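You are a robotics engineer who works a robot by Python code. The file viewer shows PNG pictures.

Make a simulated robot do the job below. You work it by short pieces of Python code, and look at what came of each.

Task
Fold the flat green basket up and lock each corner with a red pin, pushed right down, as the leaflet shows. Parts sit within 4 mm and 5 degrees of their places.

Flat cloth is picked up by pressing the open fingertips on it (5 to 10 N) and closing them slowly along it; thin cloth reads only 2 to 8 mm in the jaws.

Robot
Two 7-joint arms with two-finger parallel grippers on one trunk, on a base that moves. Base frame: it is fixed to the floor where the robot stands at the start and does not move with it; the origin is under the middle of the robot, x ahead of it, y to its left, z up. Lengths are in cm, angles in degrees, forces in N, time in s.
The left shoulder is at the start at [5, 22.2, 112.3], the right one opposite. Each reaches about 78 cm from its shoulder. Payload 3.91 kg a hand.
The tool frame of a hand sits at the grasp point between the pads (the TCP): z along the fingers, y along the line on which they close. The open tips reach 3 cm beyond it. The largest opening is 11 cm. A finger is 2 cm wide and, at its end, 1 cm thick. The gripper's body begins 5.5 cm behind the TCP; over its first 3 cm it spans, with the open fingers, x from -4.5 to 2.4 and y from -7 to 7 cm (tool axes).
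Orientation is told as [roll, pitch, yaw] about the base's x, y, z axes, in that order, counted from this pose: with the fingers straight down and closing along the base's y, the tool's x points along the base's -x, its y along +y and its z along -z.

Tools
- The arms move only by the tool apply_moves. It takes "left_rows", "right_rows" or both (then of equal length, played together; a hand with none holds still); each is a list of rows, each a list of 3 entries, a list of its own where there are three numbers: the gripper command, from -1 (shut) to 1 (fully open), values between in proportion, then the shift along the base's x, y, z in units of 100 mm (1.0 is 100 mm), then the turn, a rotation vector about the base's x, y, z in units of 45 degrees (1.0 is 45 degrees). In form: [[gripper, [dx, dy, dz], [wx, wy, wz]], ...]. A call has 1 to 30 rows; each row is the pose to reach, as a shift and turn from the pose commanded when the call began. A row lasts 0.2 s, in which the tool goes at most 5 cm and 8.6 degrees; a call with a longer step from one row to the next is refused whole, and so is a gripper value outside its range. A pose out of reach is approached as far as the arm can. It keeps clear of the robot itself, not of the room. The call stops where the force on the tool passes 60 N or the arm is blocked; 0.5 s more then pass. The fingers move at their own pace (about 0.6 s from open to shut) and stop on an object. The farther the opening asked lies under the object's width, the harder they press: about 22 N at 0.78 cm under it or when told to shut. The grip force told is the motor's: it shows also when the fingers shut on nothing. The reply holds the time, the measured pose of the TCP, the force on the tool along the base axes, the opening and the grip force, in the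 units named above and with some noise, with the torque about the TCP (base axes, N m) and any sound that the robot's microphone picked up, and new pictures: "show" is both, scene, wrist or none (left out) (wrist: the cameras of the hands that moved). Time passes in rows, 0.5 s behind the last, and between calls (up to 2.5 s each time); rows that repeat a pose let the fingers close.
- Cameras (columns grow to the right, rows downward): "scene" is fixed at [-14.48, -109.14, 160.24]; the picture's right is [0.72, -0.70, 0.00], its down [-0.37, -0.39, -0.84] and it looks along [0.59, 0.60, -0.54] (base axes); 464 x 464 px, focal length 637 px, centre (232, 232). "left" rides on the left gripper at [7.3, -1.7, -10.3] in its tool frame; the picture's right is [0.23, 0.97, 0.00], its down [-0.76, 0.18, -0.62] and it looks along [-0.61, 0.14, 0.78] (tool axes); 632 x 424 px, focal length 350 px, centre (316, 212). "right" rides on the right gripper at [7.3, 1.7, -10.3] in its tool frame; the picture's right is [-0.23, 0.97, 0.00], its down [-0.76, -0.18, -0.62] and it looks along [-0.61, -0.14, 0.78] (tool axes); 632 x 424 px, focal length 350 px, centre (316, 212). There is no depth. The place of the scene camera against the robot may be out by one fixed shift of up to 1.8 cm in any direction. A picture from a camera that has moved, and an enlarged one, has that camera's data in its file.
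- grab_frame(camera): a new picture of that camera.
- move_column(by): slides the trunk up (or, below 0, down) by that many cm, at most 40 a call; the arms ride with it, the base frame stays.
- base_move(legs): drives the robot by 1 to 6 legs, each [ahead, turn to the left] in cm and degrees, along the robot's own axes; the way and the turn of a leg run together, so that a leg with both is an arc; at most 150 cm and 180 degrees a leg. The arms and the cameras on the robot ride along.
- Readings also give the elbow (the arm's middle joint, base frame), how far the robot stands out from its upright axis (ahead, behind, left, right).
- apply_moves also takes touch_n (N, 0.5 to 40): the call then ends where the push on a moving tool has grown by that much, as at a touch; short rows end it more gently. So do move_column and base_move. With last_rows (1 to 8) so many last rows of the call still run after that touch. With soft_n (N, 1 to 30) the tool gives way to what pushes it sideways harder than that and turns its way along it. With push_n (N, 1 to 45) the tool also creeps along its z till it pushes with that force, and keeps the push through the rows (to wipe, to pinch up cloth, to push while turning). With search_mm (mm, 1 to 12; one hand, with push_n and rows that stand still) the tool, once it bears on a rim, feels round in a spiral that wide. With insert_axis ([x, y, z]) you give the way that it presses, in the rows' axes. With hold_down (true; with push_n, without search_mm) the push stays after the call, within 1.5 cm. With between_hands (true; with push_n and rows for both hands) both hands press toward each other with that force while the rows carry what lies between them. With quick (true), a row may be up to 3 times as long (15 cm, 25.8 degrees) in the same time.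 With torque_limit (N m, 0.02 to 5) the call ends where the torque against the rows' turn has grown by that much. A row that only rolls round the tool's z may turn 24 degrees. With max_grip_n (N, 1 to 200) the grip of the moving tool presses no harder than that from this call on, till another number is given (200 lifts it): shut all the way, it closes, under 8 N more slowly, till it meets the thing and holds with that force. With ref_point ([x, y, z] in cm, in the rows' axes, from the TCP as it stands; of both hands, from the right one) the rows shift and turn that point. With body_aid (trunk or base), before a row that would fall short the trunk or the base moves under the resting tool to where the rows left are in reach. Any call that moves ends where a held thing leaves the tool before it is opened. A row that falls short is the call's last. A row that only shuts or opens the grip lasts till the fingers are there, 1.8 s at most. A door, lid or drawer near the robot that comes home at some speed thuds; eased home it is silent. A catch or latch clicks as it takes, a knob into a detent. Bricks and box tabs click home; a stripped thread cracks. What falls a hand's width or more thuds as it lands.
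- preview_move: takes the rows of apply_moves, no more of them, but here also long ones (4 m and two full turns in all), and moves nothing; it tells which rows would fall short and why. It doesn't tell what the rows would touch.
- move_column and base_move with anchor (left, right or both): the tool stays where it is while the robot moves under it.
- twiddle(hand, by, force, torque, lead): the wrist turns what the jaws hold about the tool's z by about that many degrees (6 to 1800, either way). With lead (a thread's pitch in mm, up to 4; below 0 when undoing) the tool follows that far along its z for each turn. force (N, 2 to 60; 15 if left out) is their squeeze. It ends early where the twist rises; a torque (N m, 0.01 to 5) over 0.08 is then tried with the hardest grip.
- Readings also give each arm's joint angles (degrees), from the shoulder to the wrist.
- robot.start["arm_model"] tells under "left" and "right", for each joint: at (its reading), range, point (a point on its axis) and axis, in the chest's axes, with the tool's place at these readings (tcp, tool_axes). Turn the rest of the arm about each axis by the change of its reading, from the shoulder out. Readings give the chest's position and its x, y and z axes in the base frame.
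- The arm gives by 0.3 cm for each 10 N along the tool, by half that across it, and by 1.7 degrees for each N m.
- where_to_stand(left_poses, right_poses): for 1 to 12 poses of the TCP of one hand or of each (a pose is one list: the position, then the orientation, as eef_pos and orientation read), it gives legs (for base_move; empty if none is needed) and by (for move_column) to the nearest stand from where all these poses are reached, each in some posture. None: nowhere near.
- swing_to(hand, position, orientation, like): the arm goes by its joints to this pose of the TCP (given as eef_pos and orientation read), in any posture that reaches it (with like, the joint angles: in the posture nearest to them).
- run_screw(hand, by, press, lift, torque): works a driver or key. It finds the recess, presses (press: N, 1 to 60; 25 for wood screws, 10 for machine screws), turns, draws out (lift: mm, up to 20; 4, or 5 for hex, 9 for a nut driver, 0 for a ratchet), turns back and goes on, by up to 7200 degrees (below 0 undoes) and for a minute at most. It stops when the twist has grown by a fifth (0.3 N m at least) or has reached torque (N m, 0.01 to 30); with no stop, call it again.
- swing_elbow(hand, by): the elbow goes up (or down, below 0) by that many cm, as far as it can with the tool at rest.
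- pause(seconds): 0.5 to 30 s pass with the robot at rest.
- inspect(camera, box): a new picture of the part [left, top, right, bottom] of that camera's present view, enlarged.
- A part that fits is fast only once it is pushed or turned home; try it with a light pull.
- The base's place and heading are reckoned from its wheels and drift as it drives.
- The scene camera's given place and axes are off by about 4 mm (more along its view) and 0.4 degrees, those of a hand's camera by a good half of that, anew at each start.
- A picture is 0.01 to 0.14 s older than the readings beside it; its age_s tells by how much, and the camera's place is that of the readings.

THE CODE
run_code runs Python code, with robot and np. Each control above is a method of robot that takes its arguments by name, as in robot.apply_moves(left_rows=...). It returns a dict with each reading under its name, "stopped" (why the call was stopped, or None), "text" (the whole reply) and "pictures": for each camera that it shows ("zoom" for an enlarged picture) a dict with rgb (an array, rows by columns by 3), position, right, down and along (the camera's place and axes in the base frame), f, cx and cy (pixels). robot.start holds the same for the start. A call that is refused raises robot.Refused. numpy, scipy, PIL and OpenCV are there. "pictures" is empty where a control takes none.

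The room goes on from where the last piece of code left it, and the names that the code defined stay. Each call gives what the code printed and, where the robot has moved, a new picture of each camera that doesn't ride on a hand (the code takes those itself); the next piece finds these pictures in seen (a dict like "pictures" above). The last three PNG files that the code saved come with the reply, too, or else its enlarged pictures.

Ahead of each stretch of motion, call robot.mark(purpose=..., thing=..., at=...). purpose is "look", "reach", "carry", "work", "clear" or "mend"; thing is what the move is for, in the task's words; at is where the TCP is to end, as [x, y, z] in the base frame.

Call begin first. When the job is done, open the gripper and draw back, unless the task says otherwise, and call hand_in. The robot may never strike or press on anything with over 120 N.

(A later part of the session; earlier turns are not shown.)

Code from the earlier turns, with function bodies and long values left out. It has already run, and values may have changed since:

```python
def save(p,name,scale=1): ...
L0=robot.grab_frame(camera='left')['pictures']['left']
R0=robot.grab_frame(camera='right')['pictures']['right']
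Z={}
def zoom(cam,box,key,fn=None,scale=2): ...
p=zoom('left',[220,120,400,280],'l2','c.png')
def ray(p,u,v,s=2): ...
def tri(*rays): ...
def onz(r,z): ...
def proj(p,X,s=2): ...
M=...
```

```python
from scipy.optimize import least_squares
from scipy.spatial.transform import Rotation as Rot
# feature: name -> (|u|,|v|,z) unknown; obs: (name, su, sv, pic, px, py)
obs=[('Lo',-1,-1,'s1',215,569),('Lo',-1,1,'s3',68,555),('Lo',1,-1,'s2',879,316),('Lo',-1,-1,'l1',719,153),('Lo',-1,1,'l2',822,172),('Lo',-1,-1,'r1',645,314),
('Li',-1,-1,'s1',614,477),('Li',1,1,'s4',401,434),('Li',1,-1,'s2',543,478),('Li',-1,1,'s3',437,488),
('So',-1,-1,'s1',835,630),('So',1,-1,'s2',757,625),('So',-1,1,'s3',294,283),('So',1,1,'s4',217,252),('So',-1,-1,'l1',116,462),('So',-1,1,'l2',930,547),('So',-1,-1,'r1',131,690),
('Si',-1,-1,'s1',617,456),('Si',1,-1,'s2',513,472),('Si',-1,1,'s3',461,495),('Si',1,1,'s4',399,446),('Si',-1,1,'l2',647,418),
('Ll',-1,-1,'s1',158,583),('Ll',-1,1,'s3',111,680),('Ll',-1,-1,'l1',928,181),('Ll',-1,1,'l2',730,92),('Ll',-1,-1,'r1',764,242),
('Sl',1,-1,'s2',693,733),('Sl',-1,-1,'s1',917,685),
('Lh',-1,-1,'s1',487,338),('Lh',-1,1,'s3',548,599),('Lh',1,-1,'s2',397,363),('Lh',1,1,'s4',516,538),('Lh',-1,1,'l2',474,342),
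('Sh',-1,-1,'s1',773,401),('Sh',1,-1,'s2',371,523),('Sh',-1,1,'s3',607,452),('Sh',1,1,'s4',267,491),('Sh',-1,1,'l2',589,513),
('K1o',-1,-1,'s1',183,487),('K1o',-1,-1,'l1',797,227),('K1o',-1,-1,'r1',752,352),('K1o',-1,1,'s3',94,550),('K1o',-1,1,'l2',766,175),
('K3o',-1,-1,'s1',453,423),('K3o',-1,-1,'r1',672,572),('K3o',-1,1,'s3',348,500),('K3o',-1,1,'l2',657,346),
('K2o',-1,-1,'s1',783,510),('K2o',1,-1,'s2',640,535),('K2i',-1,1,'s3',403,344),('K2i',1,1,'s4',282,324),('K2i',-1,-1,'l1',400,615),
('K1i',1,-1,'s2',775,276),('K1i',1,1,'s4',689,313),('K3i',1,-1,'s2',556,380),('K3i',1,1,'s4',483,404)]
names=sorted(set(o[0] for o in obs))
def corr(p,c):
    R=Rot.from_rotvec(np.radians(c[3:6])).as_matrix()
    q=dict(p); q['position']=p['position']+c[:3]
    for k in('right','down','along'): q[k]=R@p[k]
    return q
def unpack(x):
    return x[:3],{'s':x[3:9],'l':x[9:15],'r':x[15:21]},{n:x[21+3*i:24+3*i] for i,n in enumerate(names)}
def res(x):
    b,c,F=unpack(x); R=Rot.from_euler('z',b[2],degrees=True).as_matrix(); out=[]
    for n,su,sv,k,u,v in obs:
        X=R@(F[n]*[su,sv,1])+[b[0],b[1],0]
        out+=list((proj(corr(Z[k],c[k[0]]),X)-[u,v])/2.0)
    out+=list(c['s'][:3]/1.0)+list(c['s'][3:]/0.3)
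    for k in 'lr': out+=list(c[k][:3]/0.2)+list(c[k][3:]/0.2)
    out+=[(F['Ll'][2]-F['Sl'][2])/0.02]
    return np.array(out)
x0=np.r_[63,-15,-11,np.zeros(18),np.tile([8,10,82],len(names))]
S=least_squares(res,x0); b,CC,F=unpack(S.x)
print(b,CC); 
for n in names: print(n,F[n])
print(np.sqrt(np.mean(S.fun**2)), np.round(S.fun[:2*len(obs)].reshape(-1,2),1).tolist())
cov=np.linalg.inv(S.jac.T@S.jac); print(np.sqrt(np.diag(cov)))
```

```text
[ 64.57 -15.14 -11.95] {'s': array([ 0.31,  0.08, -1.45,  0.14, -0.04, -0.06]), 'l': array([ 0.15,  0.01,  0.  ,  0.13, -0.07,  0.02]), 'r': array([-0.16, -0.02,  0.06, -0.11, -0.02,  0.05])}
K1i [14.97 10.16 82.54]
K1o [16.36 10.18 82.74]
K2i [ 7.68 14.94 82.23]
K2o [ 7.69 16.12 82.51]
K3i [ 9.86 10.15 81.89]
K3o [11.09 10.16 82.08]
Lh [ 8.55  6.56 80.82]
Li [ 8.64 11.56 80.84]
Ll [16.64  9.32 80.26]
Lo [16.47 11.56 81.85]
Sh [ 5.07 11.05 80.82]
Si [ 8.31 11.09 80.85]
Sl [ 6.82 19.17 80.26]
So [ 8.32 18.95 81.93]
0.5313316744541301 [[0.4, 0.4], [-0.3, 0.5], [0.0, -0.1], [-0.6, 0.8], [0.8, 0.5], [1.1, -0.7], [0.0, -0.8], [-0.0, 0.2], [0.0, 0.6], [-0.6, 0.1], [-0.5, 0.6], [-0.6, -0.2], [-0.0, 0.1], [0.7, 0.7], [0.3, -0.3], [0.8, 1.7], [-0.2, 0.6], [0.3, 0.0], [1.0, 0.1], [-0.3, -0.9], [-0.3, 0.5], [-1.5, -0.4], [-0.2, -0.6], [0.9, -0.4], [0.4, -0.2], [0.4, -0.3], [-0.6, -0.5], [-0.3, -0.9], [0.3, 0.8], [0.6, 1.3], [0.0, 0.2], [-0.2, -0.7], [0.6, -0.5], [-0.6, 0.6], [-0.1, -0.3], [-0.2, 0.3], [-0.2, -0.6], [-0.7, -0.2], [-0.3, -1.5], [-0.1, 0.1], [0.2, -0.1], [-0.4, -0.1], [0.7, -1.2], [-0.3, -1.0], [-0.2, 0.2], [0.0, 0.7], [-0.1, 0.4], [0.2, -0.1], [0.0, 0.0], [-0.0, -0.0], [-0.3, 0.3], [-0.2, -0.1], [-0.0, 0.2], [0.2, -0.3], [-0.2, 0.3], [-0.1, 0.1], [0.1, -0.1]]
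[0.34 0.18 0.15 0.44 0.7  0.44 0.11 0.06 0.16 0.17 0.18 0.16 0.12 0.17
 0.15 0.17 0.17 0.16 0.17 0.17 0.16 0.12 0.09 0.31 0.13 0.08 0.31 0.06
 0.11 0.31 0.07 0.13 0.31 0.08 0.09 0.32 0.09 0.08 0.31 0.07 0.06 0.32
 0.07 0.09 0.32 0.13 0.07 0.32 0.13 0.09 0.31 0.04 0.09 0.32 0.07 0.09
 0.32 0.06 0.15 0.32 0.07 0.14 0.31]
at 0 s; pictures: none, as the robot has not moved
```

```python
S0=robot.start['pictures']['scene']; cs=CC['s'].copy()
Sc=corr(S0,cs); ZT=80.26
def B2W(p,bb=None):
    bb=b if bb is None else bb
    return Rot.from_euler('z',bb[2],degrees=True).apply(np.array(p,float))+[bb[0],bb[1],0]
def W2B(p,bb=None):
    bb=b if bb is None else bb
    return Rot.from_euler('z',-bb[2],degrees=True).apply(np.array(p,float)-[bb[0],bb[1],0])
for n,(u,v) in dict(edge1=(100,245),edge2=(200,458),edge3=(464,380),leafL=(298,247),leafR=(413,372),woodc=(248,180),woodc2=(320,165)).items():
    X=onz(ray(Sc,u,v,1),ZT); print(n,X,W2B(X))
s5=corr(Z['s5'],cs)
for n,(u,v) in dict(b1=(126,793),b2=(857,557),b3=(51,667)).items(): print(n,onz(ray(s5,u,v),ZT))
for z in (83.5,83.8,84,84.3): print(z,onz(ray(s5,127,660),z),onz(ray(s5,871,425),z),onz(ray(s5,51,537),z))
for (u,v) in [(184,567),(374,509),(559,452),(738,396)]: print(onz(ray(s5,u,v),83.85))
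for z in (88,88.5,89):
    print([onz(ray(s5,u,v),z) for (u,v) in [(181,383),(376,325),(565,270),(749,215)]])
r2=corr(Z['r2'],CC['r']); print(onz(ray(r2,497,497),83.85),onz(ray(r2,519,675),83.85))
# leaflet top-left corner: assume it leans perpendicular to its foot line
a_=onz(ray(Sc,298,247,1),ZT); b_=onz(ray(Sc,413,372,1),ZT); t=(b_-a_)/np.linalg.norm(b_-a_)
o,d=ray(Sc,368,127,1); s=((a_-o)@t)/(d@t); print('leaf top',o+s*d,W2B(o+s*d))
Rc=corr(R0,CC['r']);Lc=corr(L0,CC['l'])
print('corner',onz(ray(Rc,152,237),ZT),'edge',onz(ray(Rc,1264,374),ZT),onz(ray(Lc,305,0),ZT),onz(ray(Lc,1264,645),ZT))
print('leg',onz(ray(Rc,468,48),0),onz(ray(Lc,995,322),0))
save(S0,'a.png',2.5)
print(robot.start['text'])
```

```text
edge1 [47.45 -3.58 80.26] [-19.14   7.76  80.26]
edge2 [ 25.39 -61.6   80.26] [-28.72 -53.57  80.26]
edge3 [ 67.68 -80.94  80.26] [ 16.66 -63.73  80.26]
leafL [ 78.39 -35.    80.26] [ 17.63 -16.57  80.26]
leafR [ 63.17 -73.92  80.26] [ 10.79 -57.79  80.26]
woodc [93.2  -4.9  80.26] [25.89 15.94 80.26]
woodc2 [113.71 -12.58  80.26] [47.54 12.67 80.26]
b1 [ 38.46 -57.84  80.26]
b2 [ 55.06 -64.32  80.26]
b3 [ 39.87 -54.14  80.26]
83.5 [ 38.91 -57.38  83.5 ] [ 55.69 -63.87  83.5 ] [ 40.31 -53.69  83.5 ]
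83.8 [ 38.7  -57.58  83.8 ] [ 55.41 -64.05  83.8 ] [ 40.09 -53.91  83.8 ]
84 [ 38.56 -57.72  84.  ] [ 55.22 -64.17  84.  ] [ 39.95 -54.06  84.  ]
84.3 [ 38.35 -57.93  84.3 ] [ 54.95 -64.35  84.3 ] [ 39.73 -54.28  84.3 ]
[ 41.45 -56.56  83.85]
[ 45.62 -58.21  83.85]
[ 49.81 -59.84  83.85]
[ 54.   -61.45  83.85]
[array([ 42.19, -55.67,  88.  ]), array([ 46.45, -57.31,  88.  ]), array([ 50.67, -58.97,  88.  ]), array([ 54.93, -60.61,  88.  ])]
[array([ 41.79, -56.04,  88.5 ]), array([ 46.02, -57.67,  88.5 ]), array([ 50.21, -59.33,  88.5 ]), array([ 54.44, -60.95,  88.5 ])]
[array([ 41.39, -56.42,  89.  ]), array([ 45.59, -58.04,  89.  ]), array([ 49.75, -59.68,  89.  ]), array([ 53.95, -61.3 ,  89.  ])]
[ 45.79 -58.56  83.85] [ 50.03 -60.23  83.85]
leaf top [ 92.16 -40.39 106.34] [ 32.22 -18.99 106.34]
corner [ 24.9  -62.88  80.26] edge [49.85  2.48 80.26] [ 40.7  -21.45  80.26] [73.14 59.63 80.26]
leg [ 30.37 -61.43   0.  ] [83.44 75.34  0.  ]
time_s: 0.0
left_eef_pos: [39.96, -6.51, 106.62]
left_orientation: [0.0, 0.1, 0.0]
left_ft_force: [-0.1, -0.2, 1.0]
left_moment: [0.01, -0.01, 0.0]
left_opening: 11.0
left_grasp_force: 0.0
left_joint angles: [102.0, 1.3, -78.8, 81.1, 100.4, -102.9, 82.2]
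left_elbow: [34.07, 20.97, 119.13]
right_eef_pos: [22.1, -33.86, 108.07]
right_orientation: [0.0, 0.0, 0.0]
right_ft_force: [-1.0, -0.4, 0.0]
right_moment: [-0.01, -0.01, 0.02]
right_opening: 11.0
right_grasp_force: 0.0
right_joint angles: [39.4, 121.1, -13.5, 136.6, 127.6, -91.6, 32.6]
right_elbow: [-3.23, -48.12, 125.0]
trunk travel left (down, up): [-36.5, 11.8]
robot x, y, heading: [0.02, 0.18, -0.1]
stands out: [44.3, 29.3, 29.3, 55.4]
chest position: [0.07, -0.08, 112.23]
chest axes: [[1.0, 0.0, 0.0], [0.0, 1.0, 0.0], [0.0, 0.0, 1.0]]
at 0 s; pictures: a.png
```

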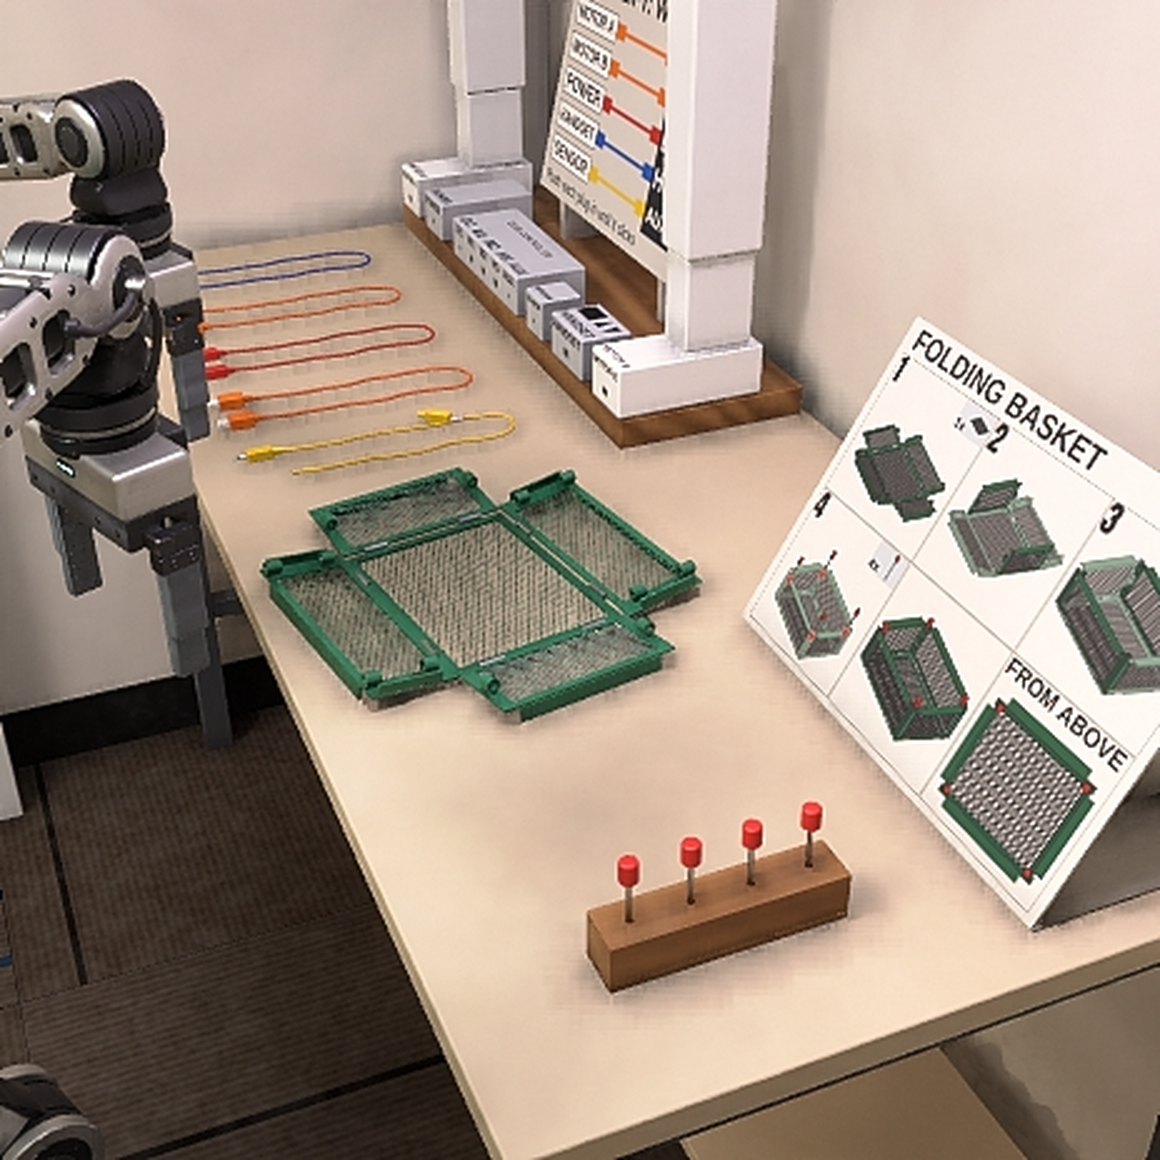

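```python
zoom('right',[420,85,600,205],'rf1','a.png')
zoom('right',[80,145,260,265],'rf2','b.png')
zoom('scene',[10,190,130,310],'sf','c.png')
```

```text
at 0 s; pictures: a.png, b.png, c.png
```

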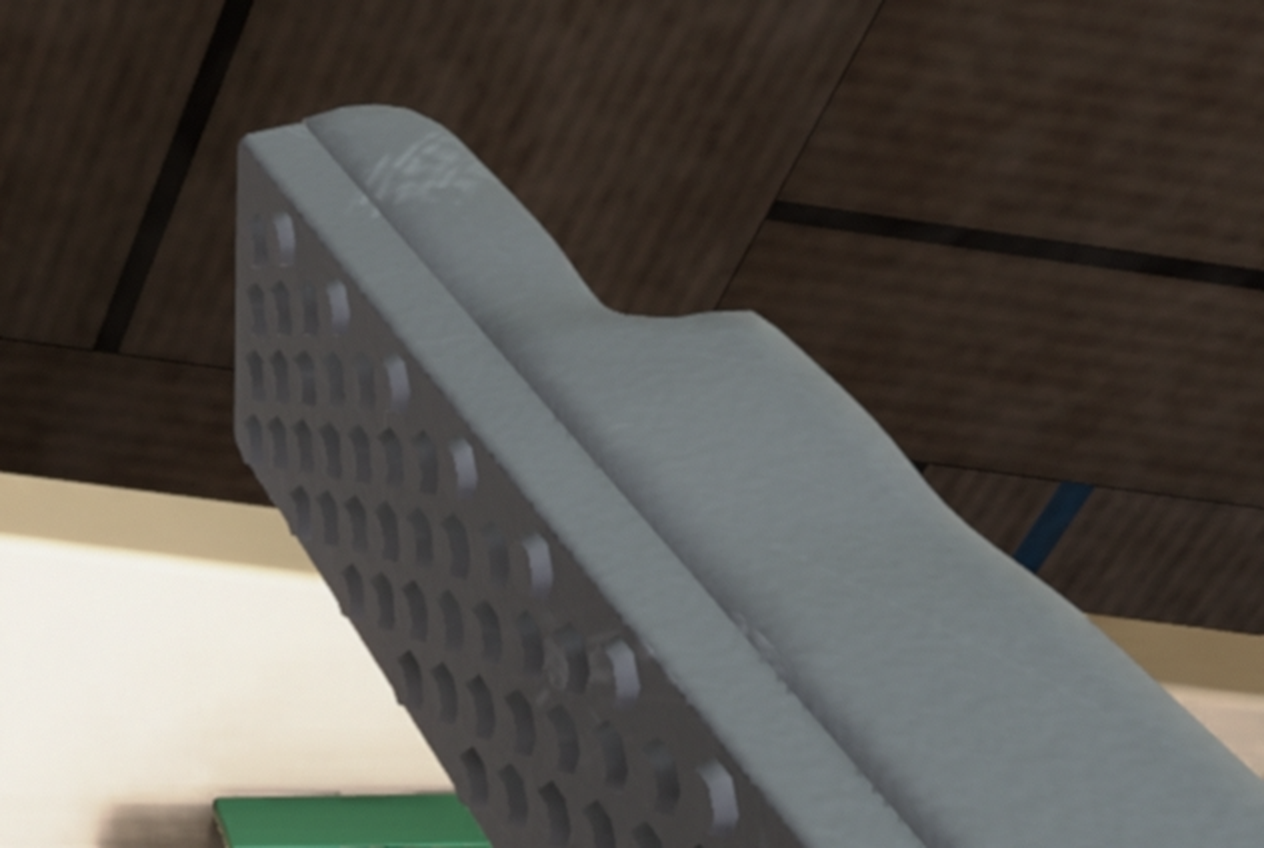

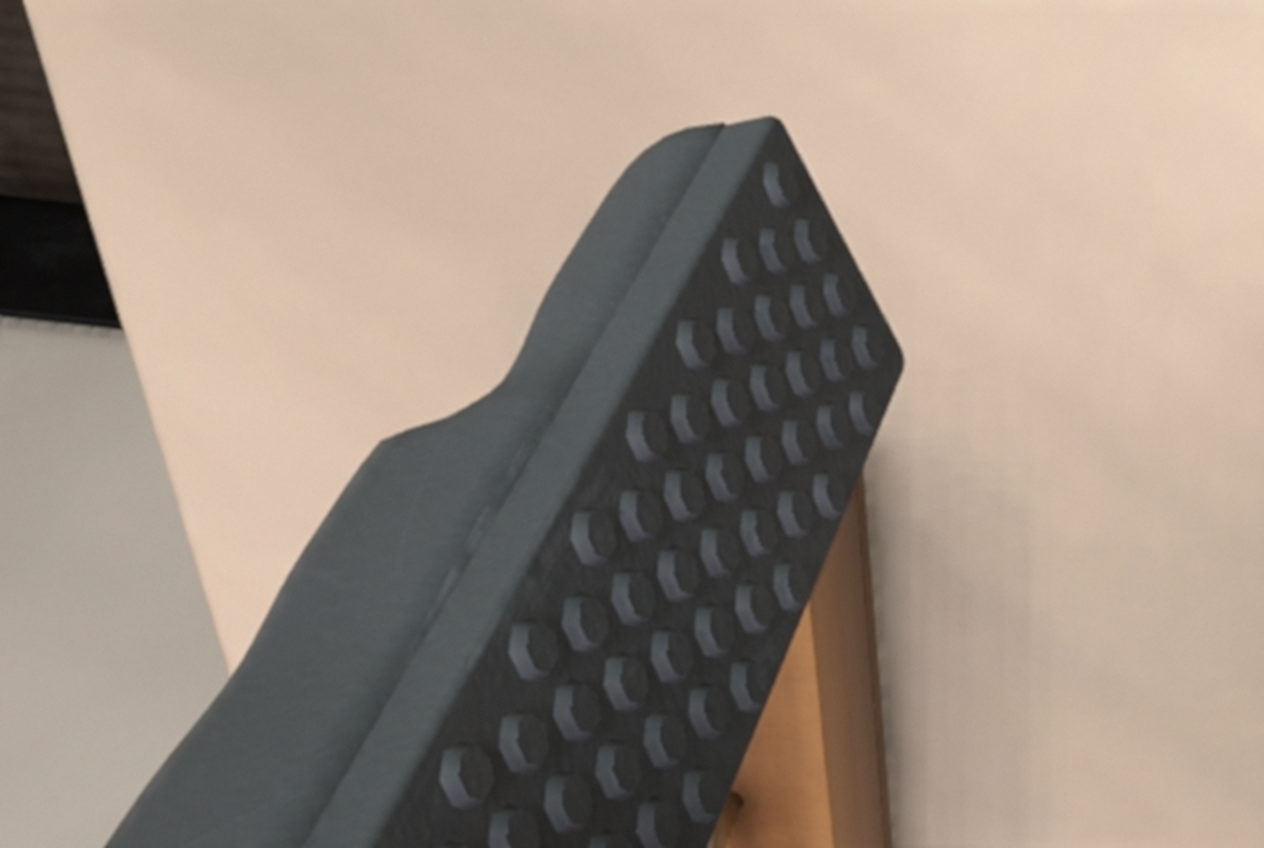

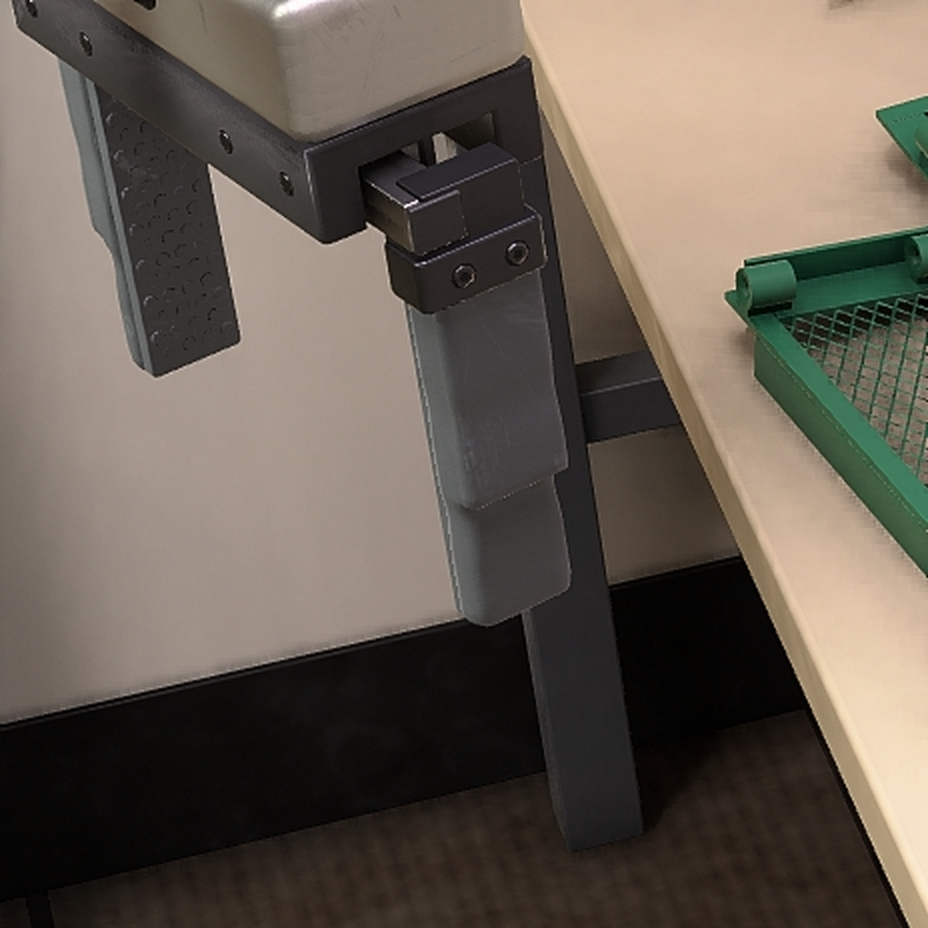

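```python
zoom('left',[32,85,212,205],'lf1','a.png')
zoom('left',[372,145,552,265],'lf2','b.png')
zoom('scene',[264,264,464,464],'su','c.png')
```

```text
at 0 s; pictures: a.png, b.png, c.png
```

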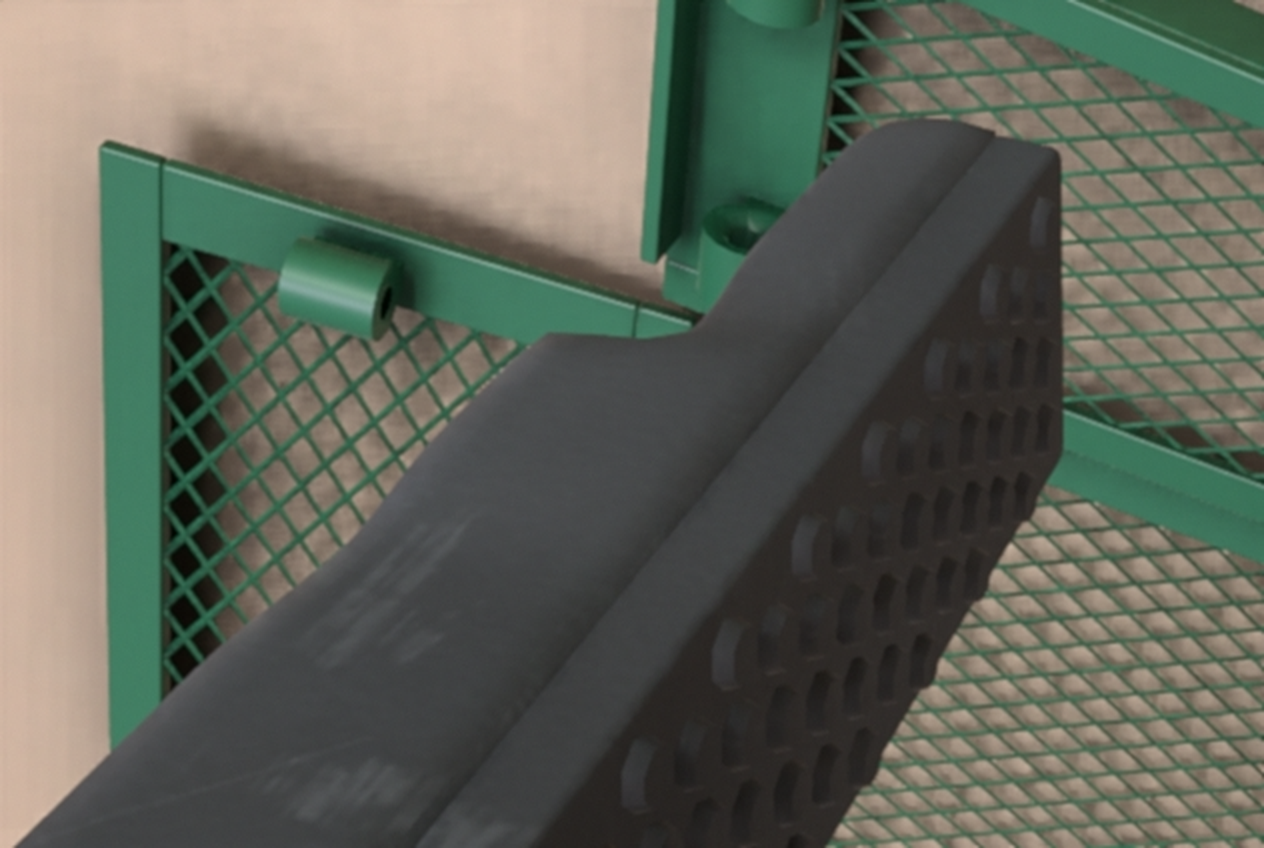

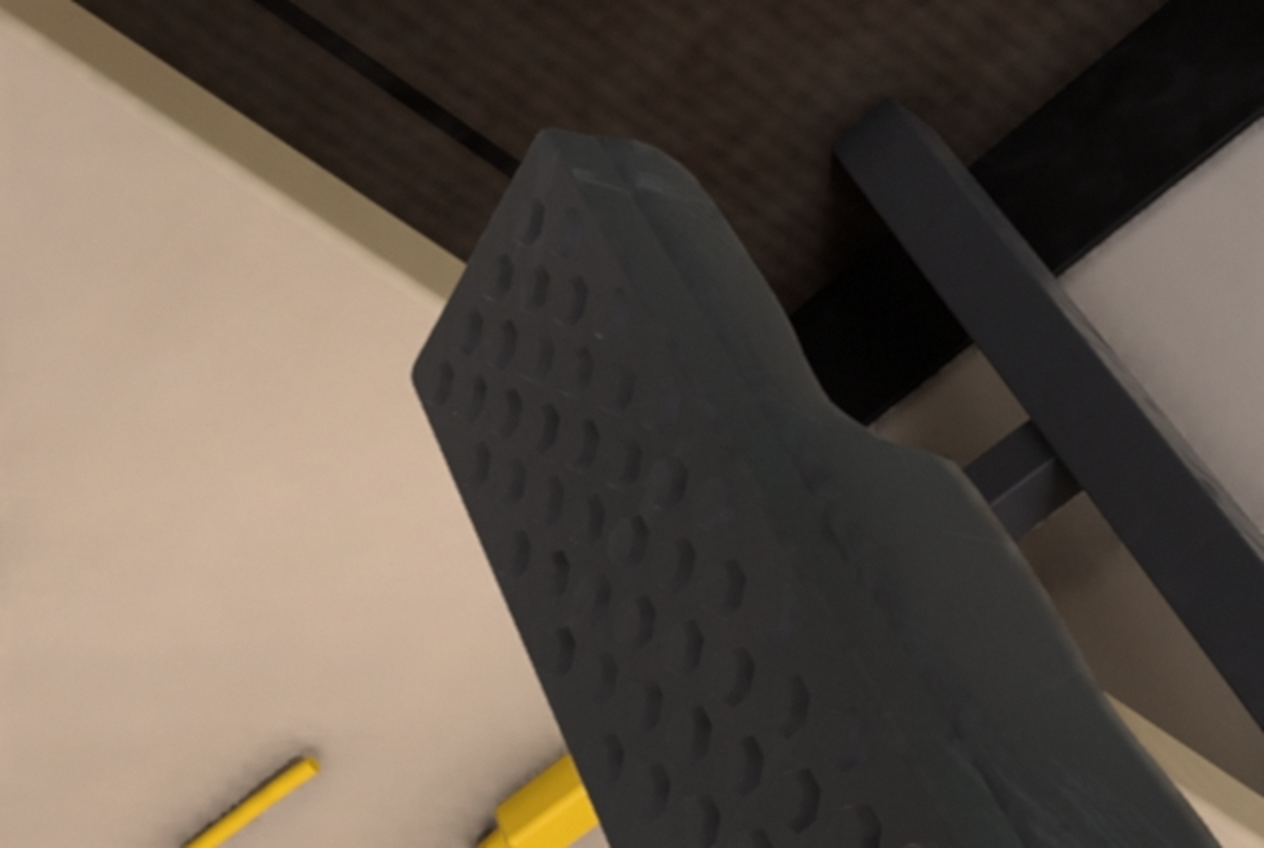

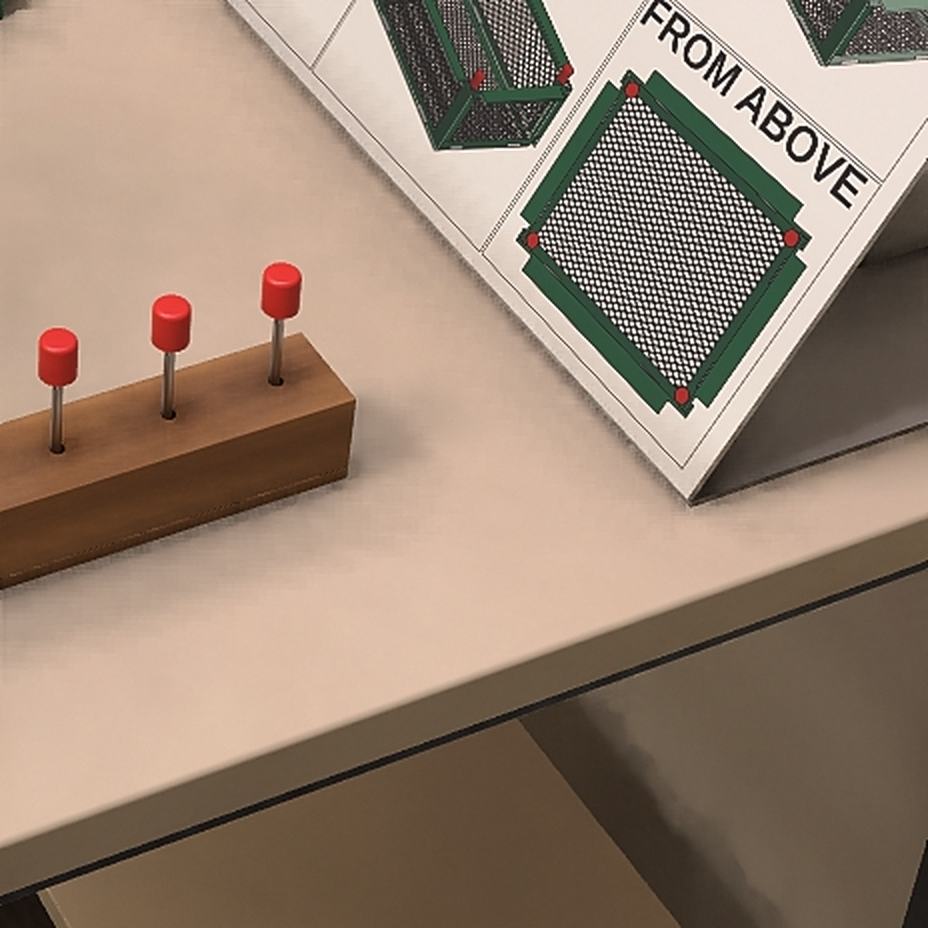

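```python
RD=np.diag([-1.,1,-1])
def Rof(o): return Rot.from_euler('xyz',o,degrees=True).as_matrix()@RD
def oof(R): return Rot.from_matrix(R@RD).as_euler('xyz',degrees=True)
# camera mounts from averaged readings
MOUNT={}
for h in('left','right'):
    P=[];A=[];T=[];O=[]
    for i in range(12):
        r=robot.grab_frame(camera=h); p=r['pictures'][h]
        P.append(p['position']);A.append(np.c_[p['right'],p['down'],p['along']])
        if h+'_eef_pos' in r: T.append(r[h+'_eef_pos']);O.append(r[h+'_orientation'])
    print(h,np.mean(P,0),np.std(P,0),np.mean(T,0) if T else None,np.std(T,0) if T else None,np.mean(O,0) if O else None)
print(r.keys(), r['text'])
for z in (0,15,30,45): 
    X=onz(ray(Sc,272,457,1),z); print(z,X,X[:2]@[0.932,-0.362])
```

```text
left [ 32.61  -8.23 116.91] [0. 0. 0.] None None None
right [ 15.01 -32.1  118.33] [0. 0. 0.] None None None
dict_keys(['stopped', 'text', 'taken', 'pictures']) taken
0 [ 81.45 -27.87   0.  ] 85.99891600082985
15 [ 72.42 -35.54  15.  ] 80.35714890955839
30 [ 63.38 -43.21  30.  ] 74.71538181828693
45 [ 54.35 -50.88  45.  ] 69.07361472701547
at 0 s; pictures: none, as the robot has not moved
```

```python
def nomMount(h):
    s=1 if h=='right' else -1
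    pos=np.array([7.3,1.7*s,-10.3]); e=-np.array([7.3,1.7*s,0]);e/=np.linalg.norm(e)
    al=e*0.6233+np.array([0,0,0.782]); dn=e*0.782+np.array([0,0,-0.6233]); rt=np.cross(dn,al)
    return pos,np.c_[rt,dn,al]
fo={'right':[('rf1',(1,1),240,135),('rf1',(-1,1),235,442),('rf2',(1,-1),777,115),('rf2',(-1,-1),907,361)],
    'left':[('lf1',(1,-1),1060,149),('lf1',(-1,-1),1064,458),('lf2',(1,1),542,127),('lf2',(-1,1),409,375)]}
def toolcam(p,h,c):
    pos,A=nomMount(h); q=dict(p); q.update(position=pos,right=A[:,0],down=A[:,1],along=A[:,2]); return corr(q,c)
def rs(x):
    out=[]
    for i,h in enumerate(('left','right')):
        c=x[6*i:6*i+6]
        for k,(a,s),u,v in fo[h]: out+=list((proj(toolcam(Z[k],h,c),[a*x[12],s*x[13],x[14]])-[u,v])/2.5)
        out+=list(c[:3]/0.2)+list(c[3:]/0.22)
    return out+[(x[12]-1)/0.05,(x[13]-5.5)/0.04,(x[14]-3)/0.05]
s_=least_squares(rs,np.r_[np.zeros(12),1,5.5,3]); print(s_.x,s_.fun)
MC={'left':s_.x[:6],'right':s_.x[6:12]}
q=toolcam(Z['rf1'],'right',MC['right'])
for u,v in [(303,120),(370,104),(440,125),(530,210),(605,308),(752,312),(950,510)]:
    o,d=ray(q,u,v); print(o+d*(0.9-o[0])/d[0])
AM=robot.start['arm_model']
def fk(h,qd):
    m=AM[h]; R=np.eye(3); t=np.zeros(3); pts=[]
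    for i in range(7):
        a=np.array(m['axis'][i]);a/=np.linalg.norm(a);p=np.array(m['point'][i]); pts.append(R@p+t)
        Ri=Rot.from_rotvec(a*np.radians(qd[i]-m['at'][i])).as_matrix(); t=R@(p-Ri@p)+t; R=R@Ri
    return R@np.array(m['tcp'])+t,R@np.array(m['tool_axes']).T,np.array(pts)
def ik(h,P,R,stand,q0,w=0.02):
    Rb=Rot.from_euler('z',stand[2],degrees=True).as_matrix(); Pc=Rb.T@(P-[stand[0],stand[1],stand[3]]); Rc_=Rb.T@R
    lo,hi=np.array(AM[h]['range']).T
    def f(q):
        p,r,_=fk(h,q); return np.r_[(p-Pc)*3,Rot.from_matrix(r@Rc_.T).as_rotvec()*57.3*1.5,(q-q0)*w]
    s=least_squares(f,np.clip(q0,lo+4,hi-4),bounds=(lo+3,hi-3)); return s.x,np.linalg.norm(s.fun[:6]),fk(h,s.x)[2]@Rb.T+[stand[0],stand[1],stand[3]]
def hookR(dirdeg,alpha,low):
    # dirdeg: heading (world) in which the fingers point; low: sign of tool y of the lower finger
    d=np.array([np.cos(np.radians(dirdeg)),np.sin(np.radians(dirdeg)),0]); a=np.radians(alpha)
    z=d*np.sin(a)+[0,0,-np.cos(a)]; y=-low*(d*np.cos(a)+[0,0,np.sin(a)]); return np.c_[np.cross(y,z),y,z]
def hookP(tip,R,low): return np.array(tip)-R@[0,5.5*low,3]
yb=b[2]
PL=[];PR=[]
R=hookR(yb,55,-1); print('left x',R[:,0]); PL+=[(hookP(B2W([-7.6,19,ZT+.85]),R,-1),R),(hookP(B2W([-7.6,12.2,ZT+7]),R,-1),R)]
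R=hookR(yb-70,55,1); print('left x',R[:,0]); PL+=[(hookP(B2W([16.4,11,ZT+.85]),R,1),R),(hookP(B2W([9.8,11,ZT+7]),R,1),R)]
R=hookR(yb,55,1); print('right x',R[:,0]); PR+=[(hookP(B2W([-7.6,-19,ZT+.85]),R,1),R),(hookP(B2W([-7.6,-12.2,ZT+7]),R,1),R),(hookP(B2W([-17,-10.8,ZT+.85]),R,1),R)]
R=Rof([0,0,-12])
PR+=[(np.array(p),R) for p in ([41.4,-56.5,91],[54,-61.4,91],B2W([7.66,10.15,92]),B2W([7.66,10.15,100]),B2W([-7.66,10.15,92]),B2W([7.66,-10.15,92]))]
pl=lambda L:[list(map(float,np.r_[p,oof(R)])) for p,R in L]
print(robot.where_to_stand(left_poses=pl(PL),right_poses=pl(PR))['text'])
print(robot.where_to_stand(left_poses=pl(PL[:2]),right_poses=pl(PR))['text'])
```

```text
[-0.13 -0.04  0.25  0.01 -0.01  0.09 -0.06 -0.19  0.05  0.02 -0.02  0.1
  0.97  5.54  2.98] [ 0.5   0.17 -0.39 -0.18  0.18 -0.3  -0.39  0.29 -0.67 -0.2   1.27  0.06
 -0.06  0.41 -0.28  0.34  0.27 -0.21  0.02 -0.33 -0.07  0.19 -0.28 -0.93
  0.25  0.11 -0.09  0.43 -0.65  1.09 -0.38]
[0.9  5.94 3.15]
[0.9  6.31 3.17]
[0.9  6.52 2.73]
[0.9  6.55 1.59]
[0.9  6.47 0.49]
[0.9  6.99 0.2 ]
[ 0.9   6.94 -1.59]
left x [ 0.21  0.98 -0.  ]
left x [-0.99 -0.14  0.  ]
right x [-0.21 -0.98  0.  ]
legs: None
by: None
legs: [[0.0, -45.0], [10.61, 0.0], [0.0, 75.0]]
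by: 10.0
at 0 s; pictures: scene
```

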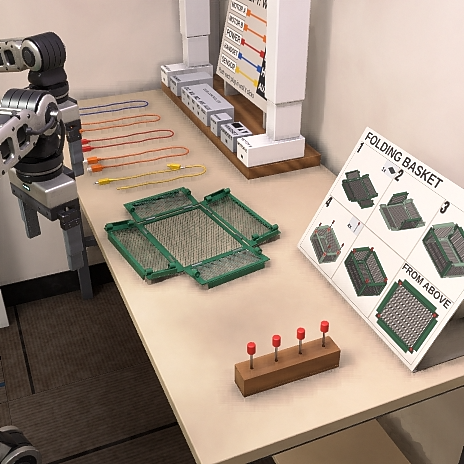

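```python
def standof(legs):
    x,y,t=0,0,0
    for a,w in legs:
        for i in range(50):
            t+=w/100; x+=a/50*np.cos(np.radians(t)); y+=a/50*np.sin(np.radians(t)); t+=w/100
    return np.array([x,y,t,x*.932-y*.362])
def wts(L,R_):
    kw={}
    if L: kw['left_poses']=pl(L)
    if R_: kw['right_poses']=pl(R_)
    r=robot.where_to_stand(**kw); print(r['legs'],r['by'],standof(r['legs']) if r['legs'] is not None else None)
wts(PL[:2],PR[:2])
wts(PL[2:],None)
wts(None,PR[3:])
wts(PL[2:],PR[3:])
R=hookR(yb+70,55,-1); print(R[:,0]); RF=[(hookP(B2W([16.4,-11,ZT+.85]),R,-1),R),(hookP(B2W([9.8,-11,ZT+7]),R,-1),R)]
R=hookR(yb-90,55,1); LN=[(hookP(B2W([-16.4,11,ZT+.85]),R,1),R),(hookP(B2W([-9.8,11,ZT+7]),R,1),R)]
wts(LN,RF+PR[3:])
for x in (72,76,80,84,88):
    R=Rof([0,0,-21]); n=np.array([.932,-.362,0]); t=np.array([.362,.932,0])
    wts([(n*x+t*22+[0,0,95],R)],[(n*x-t*22+[0,0,95],R)])
st=[0.07,-0.08,0,112.23]
for h,L in(('left',PL[:2]),('right',PR[:2])):
    q=np.array(AM[h]['at'])
    for P,R in L:
        q,e,pts=ik(h,P,R,st,q); print(h,P,oof(R),q,round(e,2),pts[3],pts[5])
```

```text
[] 0.0 [0. 0. 0. 0.]
[[30.0, 0.0], [0.0, -15.0]] 0.0 [ 30.     0.   -15.    27.96]
[[0.0, -26.6], [16.77, 0.0], [0.0, 56.6]] 0.0 [14.99 -7.51 30.   16.69]
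[[30.0, 0.0], [0.0, 15.0]] -20.0 [30.    0.   15.   27.96]
[-0.85  0.53 -0.  ]
[[0.0, -18.4], [23.72, 0.0], [0.0, 33.4]] 10.0 [22.51 -7.49 15.   23.69]
[[0.0, -18.4], [23.72, 0.0], [0.0, 3.4]] 0.0 [ 22.51  -7.49 -15.    23.69]
[[30.0, 0.0], [0.0, -15.0]] 0.0 [ 30.     0.   -15.    27.96]
[[0.0, -14.0], [30.92, 0.0], [0.0, -1.0]] 0.0 [ 30.    -7.48 -15.    30.67]
[[0.0, -14.0], [30.92, 0.0], [0.0, -1.0]] 0.0 [ 30.    -7.48 -15.    30.67]
[[0.0, -14.0], [30.92, 0.0], [0.0, -1.0]] 0.0 [ 30.    -7.48 -15.    30.67]
left [61.75  4.88 87.34] [  55.      0.   -101.95] [  99.33   13.3  -132.3    84.79   27.3   -40.18   20.05] 0.04 [ 34.2   27.55 115.65] [46.52  8.09 98.24]
left [60.34 -1.77 93.49] [  55.      0.   -101.95] [ 106.39    5.49 -128.05   85.4    41.45  -45.4    14.19] 0.01 [ 33.98  23.42 119.45] [ 45.11   1.45 104.38]
right [ 53.88 -32.3   87.34] [-55.     0.    78.05] [ 40.75  60.42 -56.76 109.68  14.48 -59.92 -19.06] 0.06 [ 16.44 -47.36 100.71] [ 38.65 -29.08  98.25]
right [ 55.29 -25.65  93.49] [-55.     0.    78.05] [ 50.72  50.28 -56.77 112.52  18.13 -75.98 -22.9 ] 0.01 [ 21.48 -44.12 100.22] [ 40.06 -22.43 104.38]
at 0 s; pictures: scene
```

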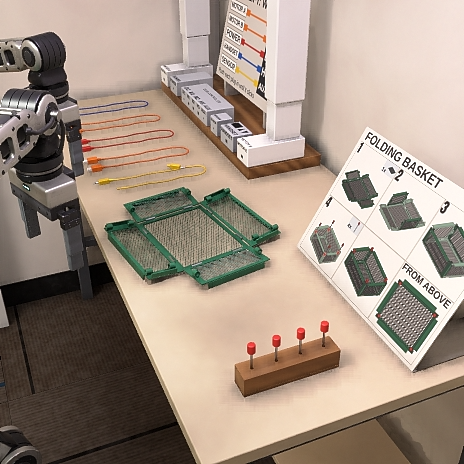

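```python
from scipy.spatial.transform import Slerp
CMD={'left':[np.array([39.92,-6.54,106.62]),Rof([0,0,0])],'right':[np.array([22.15,-33.85,108.05]),Rof([0,0,0])]}
GR={'left':1.0,'right':1.0}; LAST=robot.start; LOG=[]
def ease(n,a=0.25):
    t=(np.arange(n)+0.5)/n; v=np.minimum(1,np.minimum(t,1-t)/a); return np.cumsum(v)/v.sum()
def path(h,wps,n=None,vmax=4.0,wmax=8.0,smooth=0.12,start=None):
    # wps: list of (P,R,grip); corners are rounded
    P0,R0,g0=(CMD[h][0],CMD[h][1],GR[h]) if start is None else start
    Ps=np.array([P0]+[w[0] for w in wps],float); Rs=Rot.from_matrix([R0]+[w[1] for w in wps]); gs=np.array([g0]+[w[2] for w in wps])
    c=[max(np.linalg.norm(Ps[i+1]-Ps[i])/vmax,np.degrees((Rs[i+1]*Rs[i].inv()).magnitude())/wmax,1e-3) for i in range(len(wps))]
    s=np.r_[0,np.cumsum(c)]; tot=s[-1]; s/=tot
    need=int(np.ceil(tot/0.85))+1
    n=max(n or 0,need); e=np.clip(ease(n,0.15),0,1); sl=Slerp(s,Rs); out=[]
    for t in e:
        w=min(smooth,t,1-t); tt=np.linspace(t-w,t+w,9)
        out.append((np.array([np.interp(tt,s,Ps[:,k]).mean() for k in range(3)]),sl(np.clip(tt,0,1)).mean().as_matrix(),float(np.interp(t,s,gs))))
    return out
def rows(h,ps):
    P0,R0=CMD[h]
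    return [[float(np.clip(g,-1,1)),((P-P0)/10).tolist(),(np.degrees(Rot.from_matrix(R@R0.T).as_rotvec())/45).tolist()] for P,R,g in ps]
def brief(r,hs=('left','right')):
    print('t',r['time_s'],'stopped:',r['stopped'],{k:r[k] for k in r if 'sound' in k or 'heard' in k})
    for h in hs: print(' ',h,r[h+'_eef_pos'],r[h+'_orientation'],'cmd',CMD[h][0],oof(CMD[h][1]),'F',r[h+'_ft_force'],'M',r[h+'_moment'],'op',r[h+'_opening'],r[h+'_grasp_force'],'\n     q',r[h+'_joint angles'],'elb',r[h+'_elbow'])
def go(left=None,right=None,preview=False,**kw):
    global LAST
    a={}
    if left: a['left_rows']=rows('left',left)
    if right: a['right_rows']=rows('right',right)
    if preview:
        r=robot.preview_move(**a); print(r['text']); return r
    r=robot.apply_moves(**a,**kw); LAST=r
    for h,ps in(('left',left),('right',right)):
        if ps:
            GR[h]=ps[-1][2]
            CMD[h]=[np.array(r[h+'_eef_pos']),Rof(r[h+'_orientation'])] if r['stopped'] else [ps[-1][0].copy(),ps[-1][1].copy()]
    LOG.append((r,{h:[CMD[h][0].copy(),CMD[h][1].copy()] for h in CMD}))
    brief(r,[h for h,ps in(('left',left),('right',right)) if ps]); return r
def both(wl,wr,**kw):
    n=max(len(path('left',wl,**kw)),len(path('right',wr,**kw))); kw['n']=n
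    return dict(left=path('left',wl,**kw),right=path('right',wr,**kw))
def hookP(tip,R,low): return np.array(tip)-R@[0,5.52*low,2.98]
RL=hookR(yb,55,-1); RR=hookR(yb,55,1)
mv=both([(hookP(B2W([-9.8,19,ZT+2.2]),RL,-1),RL,1)],[(hookP(B2W([-9.8,-19,ZT+2.2]),RR,1),RR,1)])
for (P,R,g),(P2,R2,g2) in zip(mv['left'],mv['right']): print(W2B(P+R@[0,-6.5,3]),W2B(P+R@[0,6.5,3]),W2B(P2+R2@[0,6.5,3]))
go(**mv,preview=True);
```

```text
[-24.45  -2.85 103.35] [-26.89   9.91 103.46] [-38.7  -20.67 104.75]
[-24.13  -2.25 102.53] [-25.83  10.63 102.98] [-37.85 -20.52 103.86]
[-23.59  -1.2  101.16] [-24.05  11.74 102.23] [-36.42 -20.3  102.37]
[-22.98  -0.    99.66] [-22.13  12.85 101.45] [-34.83 -20.1  100.76]
[-22.33   1.27  98.15] [-20.23  13.84 100.71] [-33.19 -19.93  99.15]
[-21.64   2.6   96.64] [-18.36  14.72 100.  ] [-31.51 -19.8   97.54]
[-20.9    3.99  95.13] [-16.53  15.5   99.32] [-29.77 -19.69  95.94]
[-20.1    5.44  93.63] [-14.76  16.18  98.65] [-27.98 -19.6   94.36]
[-19.23   6.93  92.15] [-13.04  16.76  97.99] [-26.14 -19.53  92.79]
[-18.3    8.46  90.67] [-11.41  17.25  97.32] [-24.25 -19.47  91.25]
[-17.3   10.02  89.23] [-9.85 17.66 96.65] [-22.3  -19.42  89.72]
[-16.24  11.6   87.81] [-8.39 18.   95.96] [-20.3  -19.37  88.22]
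[-15.1   13.2   86.42] [-7.02 18.28 95.25] [-18.25 -19.31  86.75]
[-13.89  14.8   85.06] [-5.76 18.51 94.5 ] [-16.15 -19.25  85.32]
[-12.62  16.39  83.75] [-4.59 18.71 93.71] [-14.01 -19.17  83.91]
[-11.38  17.85  82.57] [-3.61 18.87 92.94] [-11.99 -19.09  82.64]
[-10.61  18.71  81.87] [-3.06 18.97 92.46] [-10.76 -19.02  81.89]
[-10.35  19.    81.65] [-2.89 19.   92.29] [-10.35 -19.    81.65]
every row is in reach
at 0 s; pictures: scene
```

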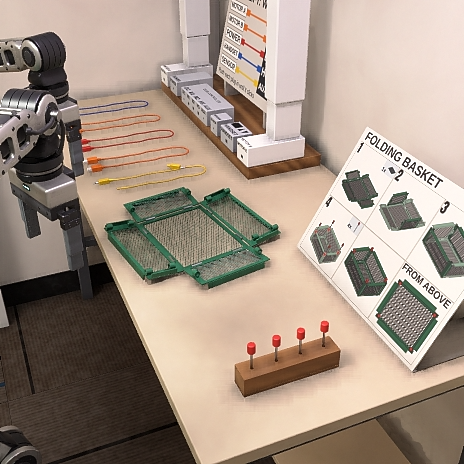

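```python
robot.mark(purpose='reach',thing='short walls of the green basket',at=mv['right'][-1][0].tolist())
r=go(**mv,show='wrist')
print(r['text'])
PLw=r['pictures']['left'];PRw=r['pictures']['right']; save(PLw,'a.png',2); save(PRw,'b.png',2)
for h in('left','right'):
    p=r['pictures'][h]; R=Rof(r[h+'_orientation']); print(R.T@(p['position']-r[h+'_eef_pos']),np.round(R.T@np.c_[p['right'],p['down'],p['along']],4).tolist(),np.round(nomMount(h)[1],4).tolist())
```

```text
t 4.1 stopped: None {}
  left [59.64, 5.45, 88.79] [55.0, 0.2, -101.9] cmd [59.63  5.33 88.69] [  55.      0.   -101.95] F [0.0, 0.6, 0.2] M [0.01, 0.0, 0.0] op 11.0 0.0 
     q [94.6, 21.2, -120.7, 92.0, 26.1, -47.9, 9.5] elb [33.54, 31.44, 113.34]
  right [51.77, -31.74, 88.62] [-54.9, 0.1, 78.1] cmd [ 51.76 -31.85  88.69] [-55.    -0.    78.05] F [-0.3, -0.3, 0.7] M [-0.05, 0.0, 0.05] op 11.0 0.2 
     q [-60.1, 133.6, 22.1, 115.7, 12.7, -50.6, 37.7] elb [24.23, -43.54, 120.89]
time_s: 4.1
left_eef_pos: [59.64, 5.45, 88.79]
left_orientation: [55.0, 0.2, -101.9]
left_ft_force: [0.0, 0.6, 0.2]
left_moment: [0.01, 0.0, 0.0]
left_opening: 11.0
left_grasp_force: 0.0
left_joint angles: [94.6, 21.2, -120.7, 92.0, 26.1, -47.9, 9.5]
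left_elbow: [33.54, 31.44, 113.34]
right_eef_pos: [51.77, -31.74, 88.62]
right_orientation: [-54.9, 0.1, 78.1]
right_ft_force: [-0.3, -0.3, 0.7]
right_moment: [-0.05, 0.0, 0.05]
right_opening: 11.0
right_grasp_force: 0.2
right_joint angles: [-60.1, 133.6, 22.1, 115.7, 12.7, -50.6, 37.7]
right_elbow: [24.23, -43.54, 120.89]
left joints allow a turn about the tool's z of: [210.0, -260.0]
right joints allow a turn about the tool's z of: [140.0, -220.0]
trunk travel left (down, up): [-36.5, 11.8]
robot x, y, heading: [0.02, 0.18, -0.1]
stands out: [65.9, 29.3, 38.4, 50.7]
chest position: [0.07, -0.08, 112.21]
chest axes: [[1.0, 0.0, -0.0001], [0.0, 1.0, 0.0001], [0.0001, -0.0001, 1.0]]
[  7.12  -1.77 -10.32] [[0.2288, -0.7599, -0.6084], [0.9735, 0.1773, 0.1447], [-0.0021, -0.6255, 0.7802]] [[0.2268, -0.7616, -0.6071], [0.974, 0.1774, 0.1414], [0.0, -0.6233, 0.782]]
[  7.49   1.64 -10.25] [[-0.2292, -0.76, -0.6081], [0.9734, -0.1781, -0.1443], [0.0015, -0.6251, 0.7806]] [[-0.2268, -0.7616, -0.6071], [0.974, -0.1774, -0.1414], [0.0, -0.6233, 0.782]]
at 4 s; pictures: scene, a.png, b.png
```

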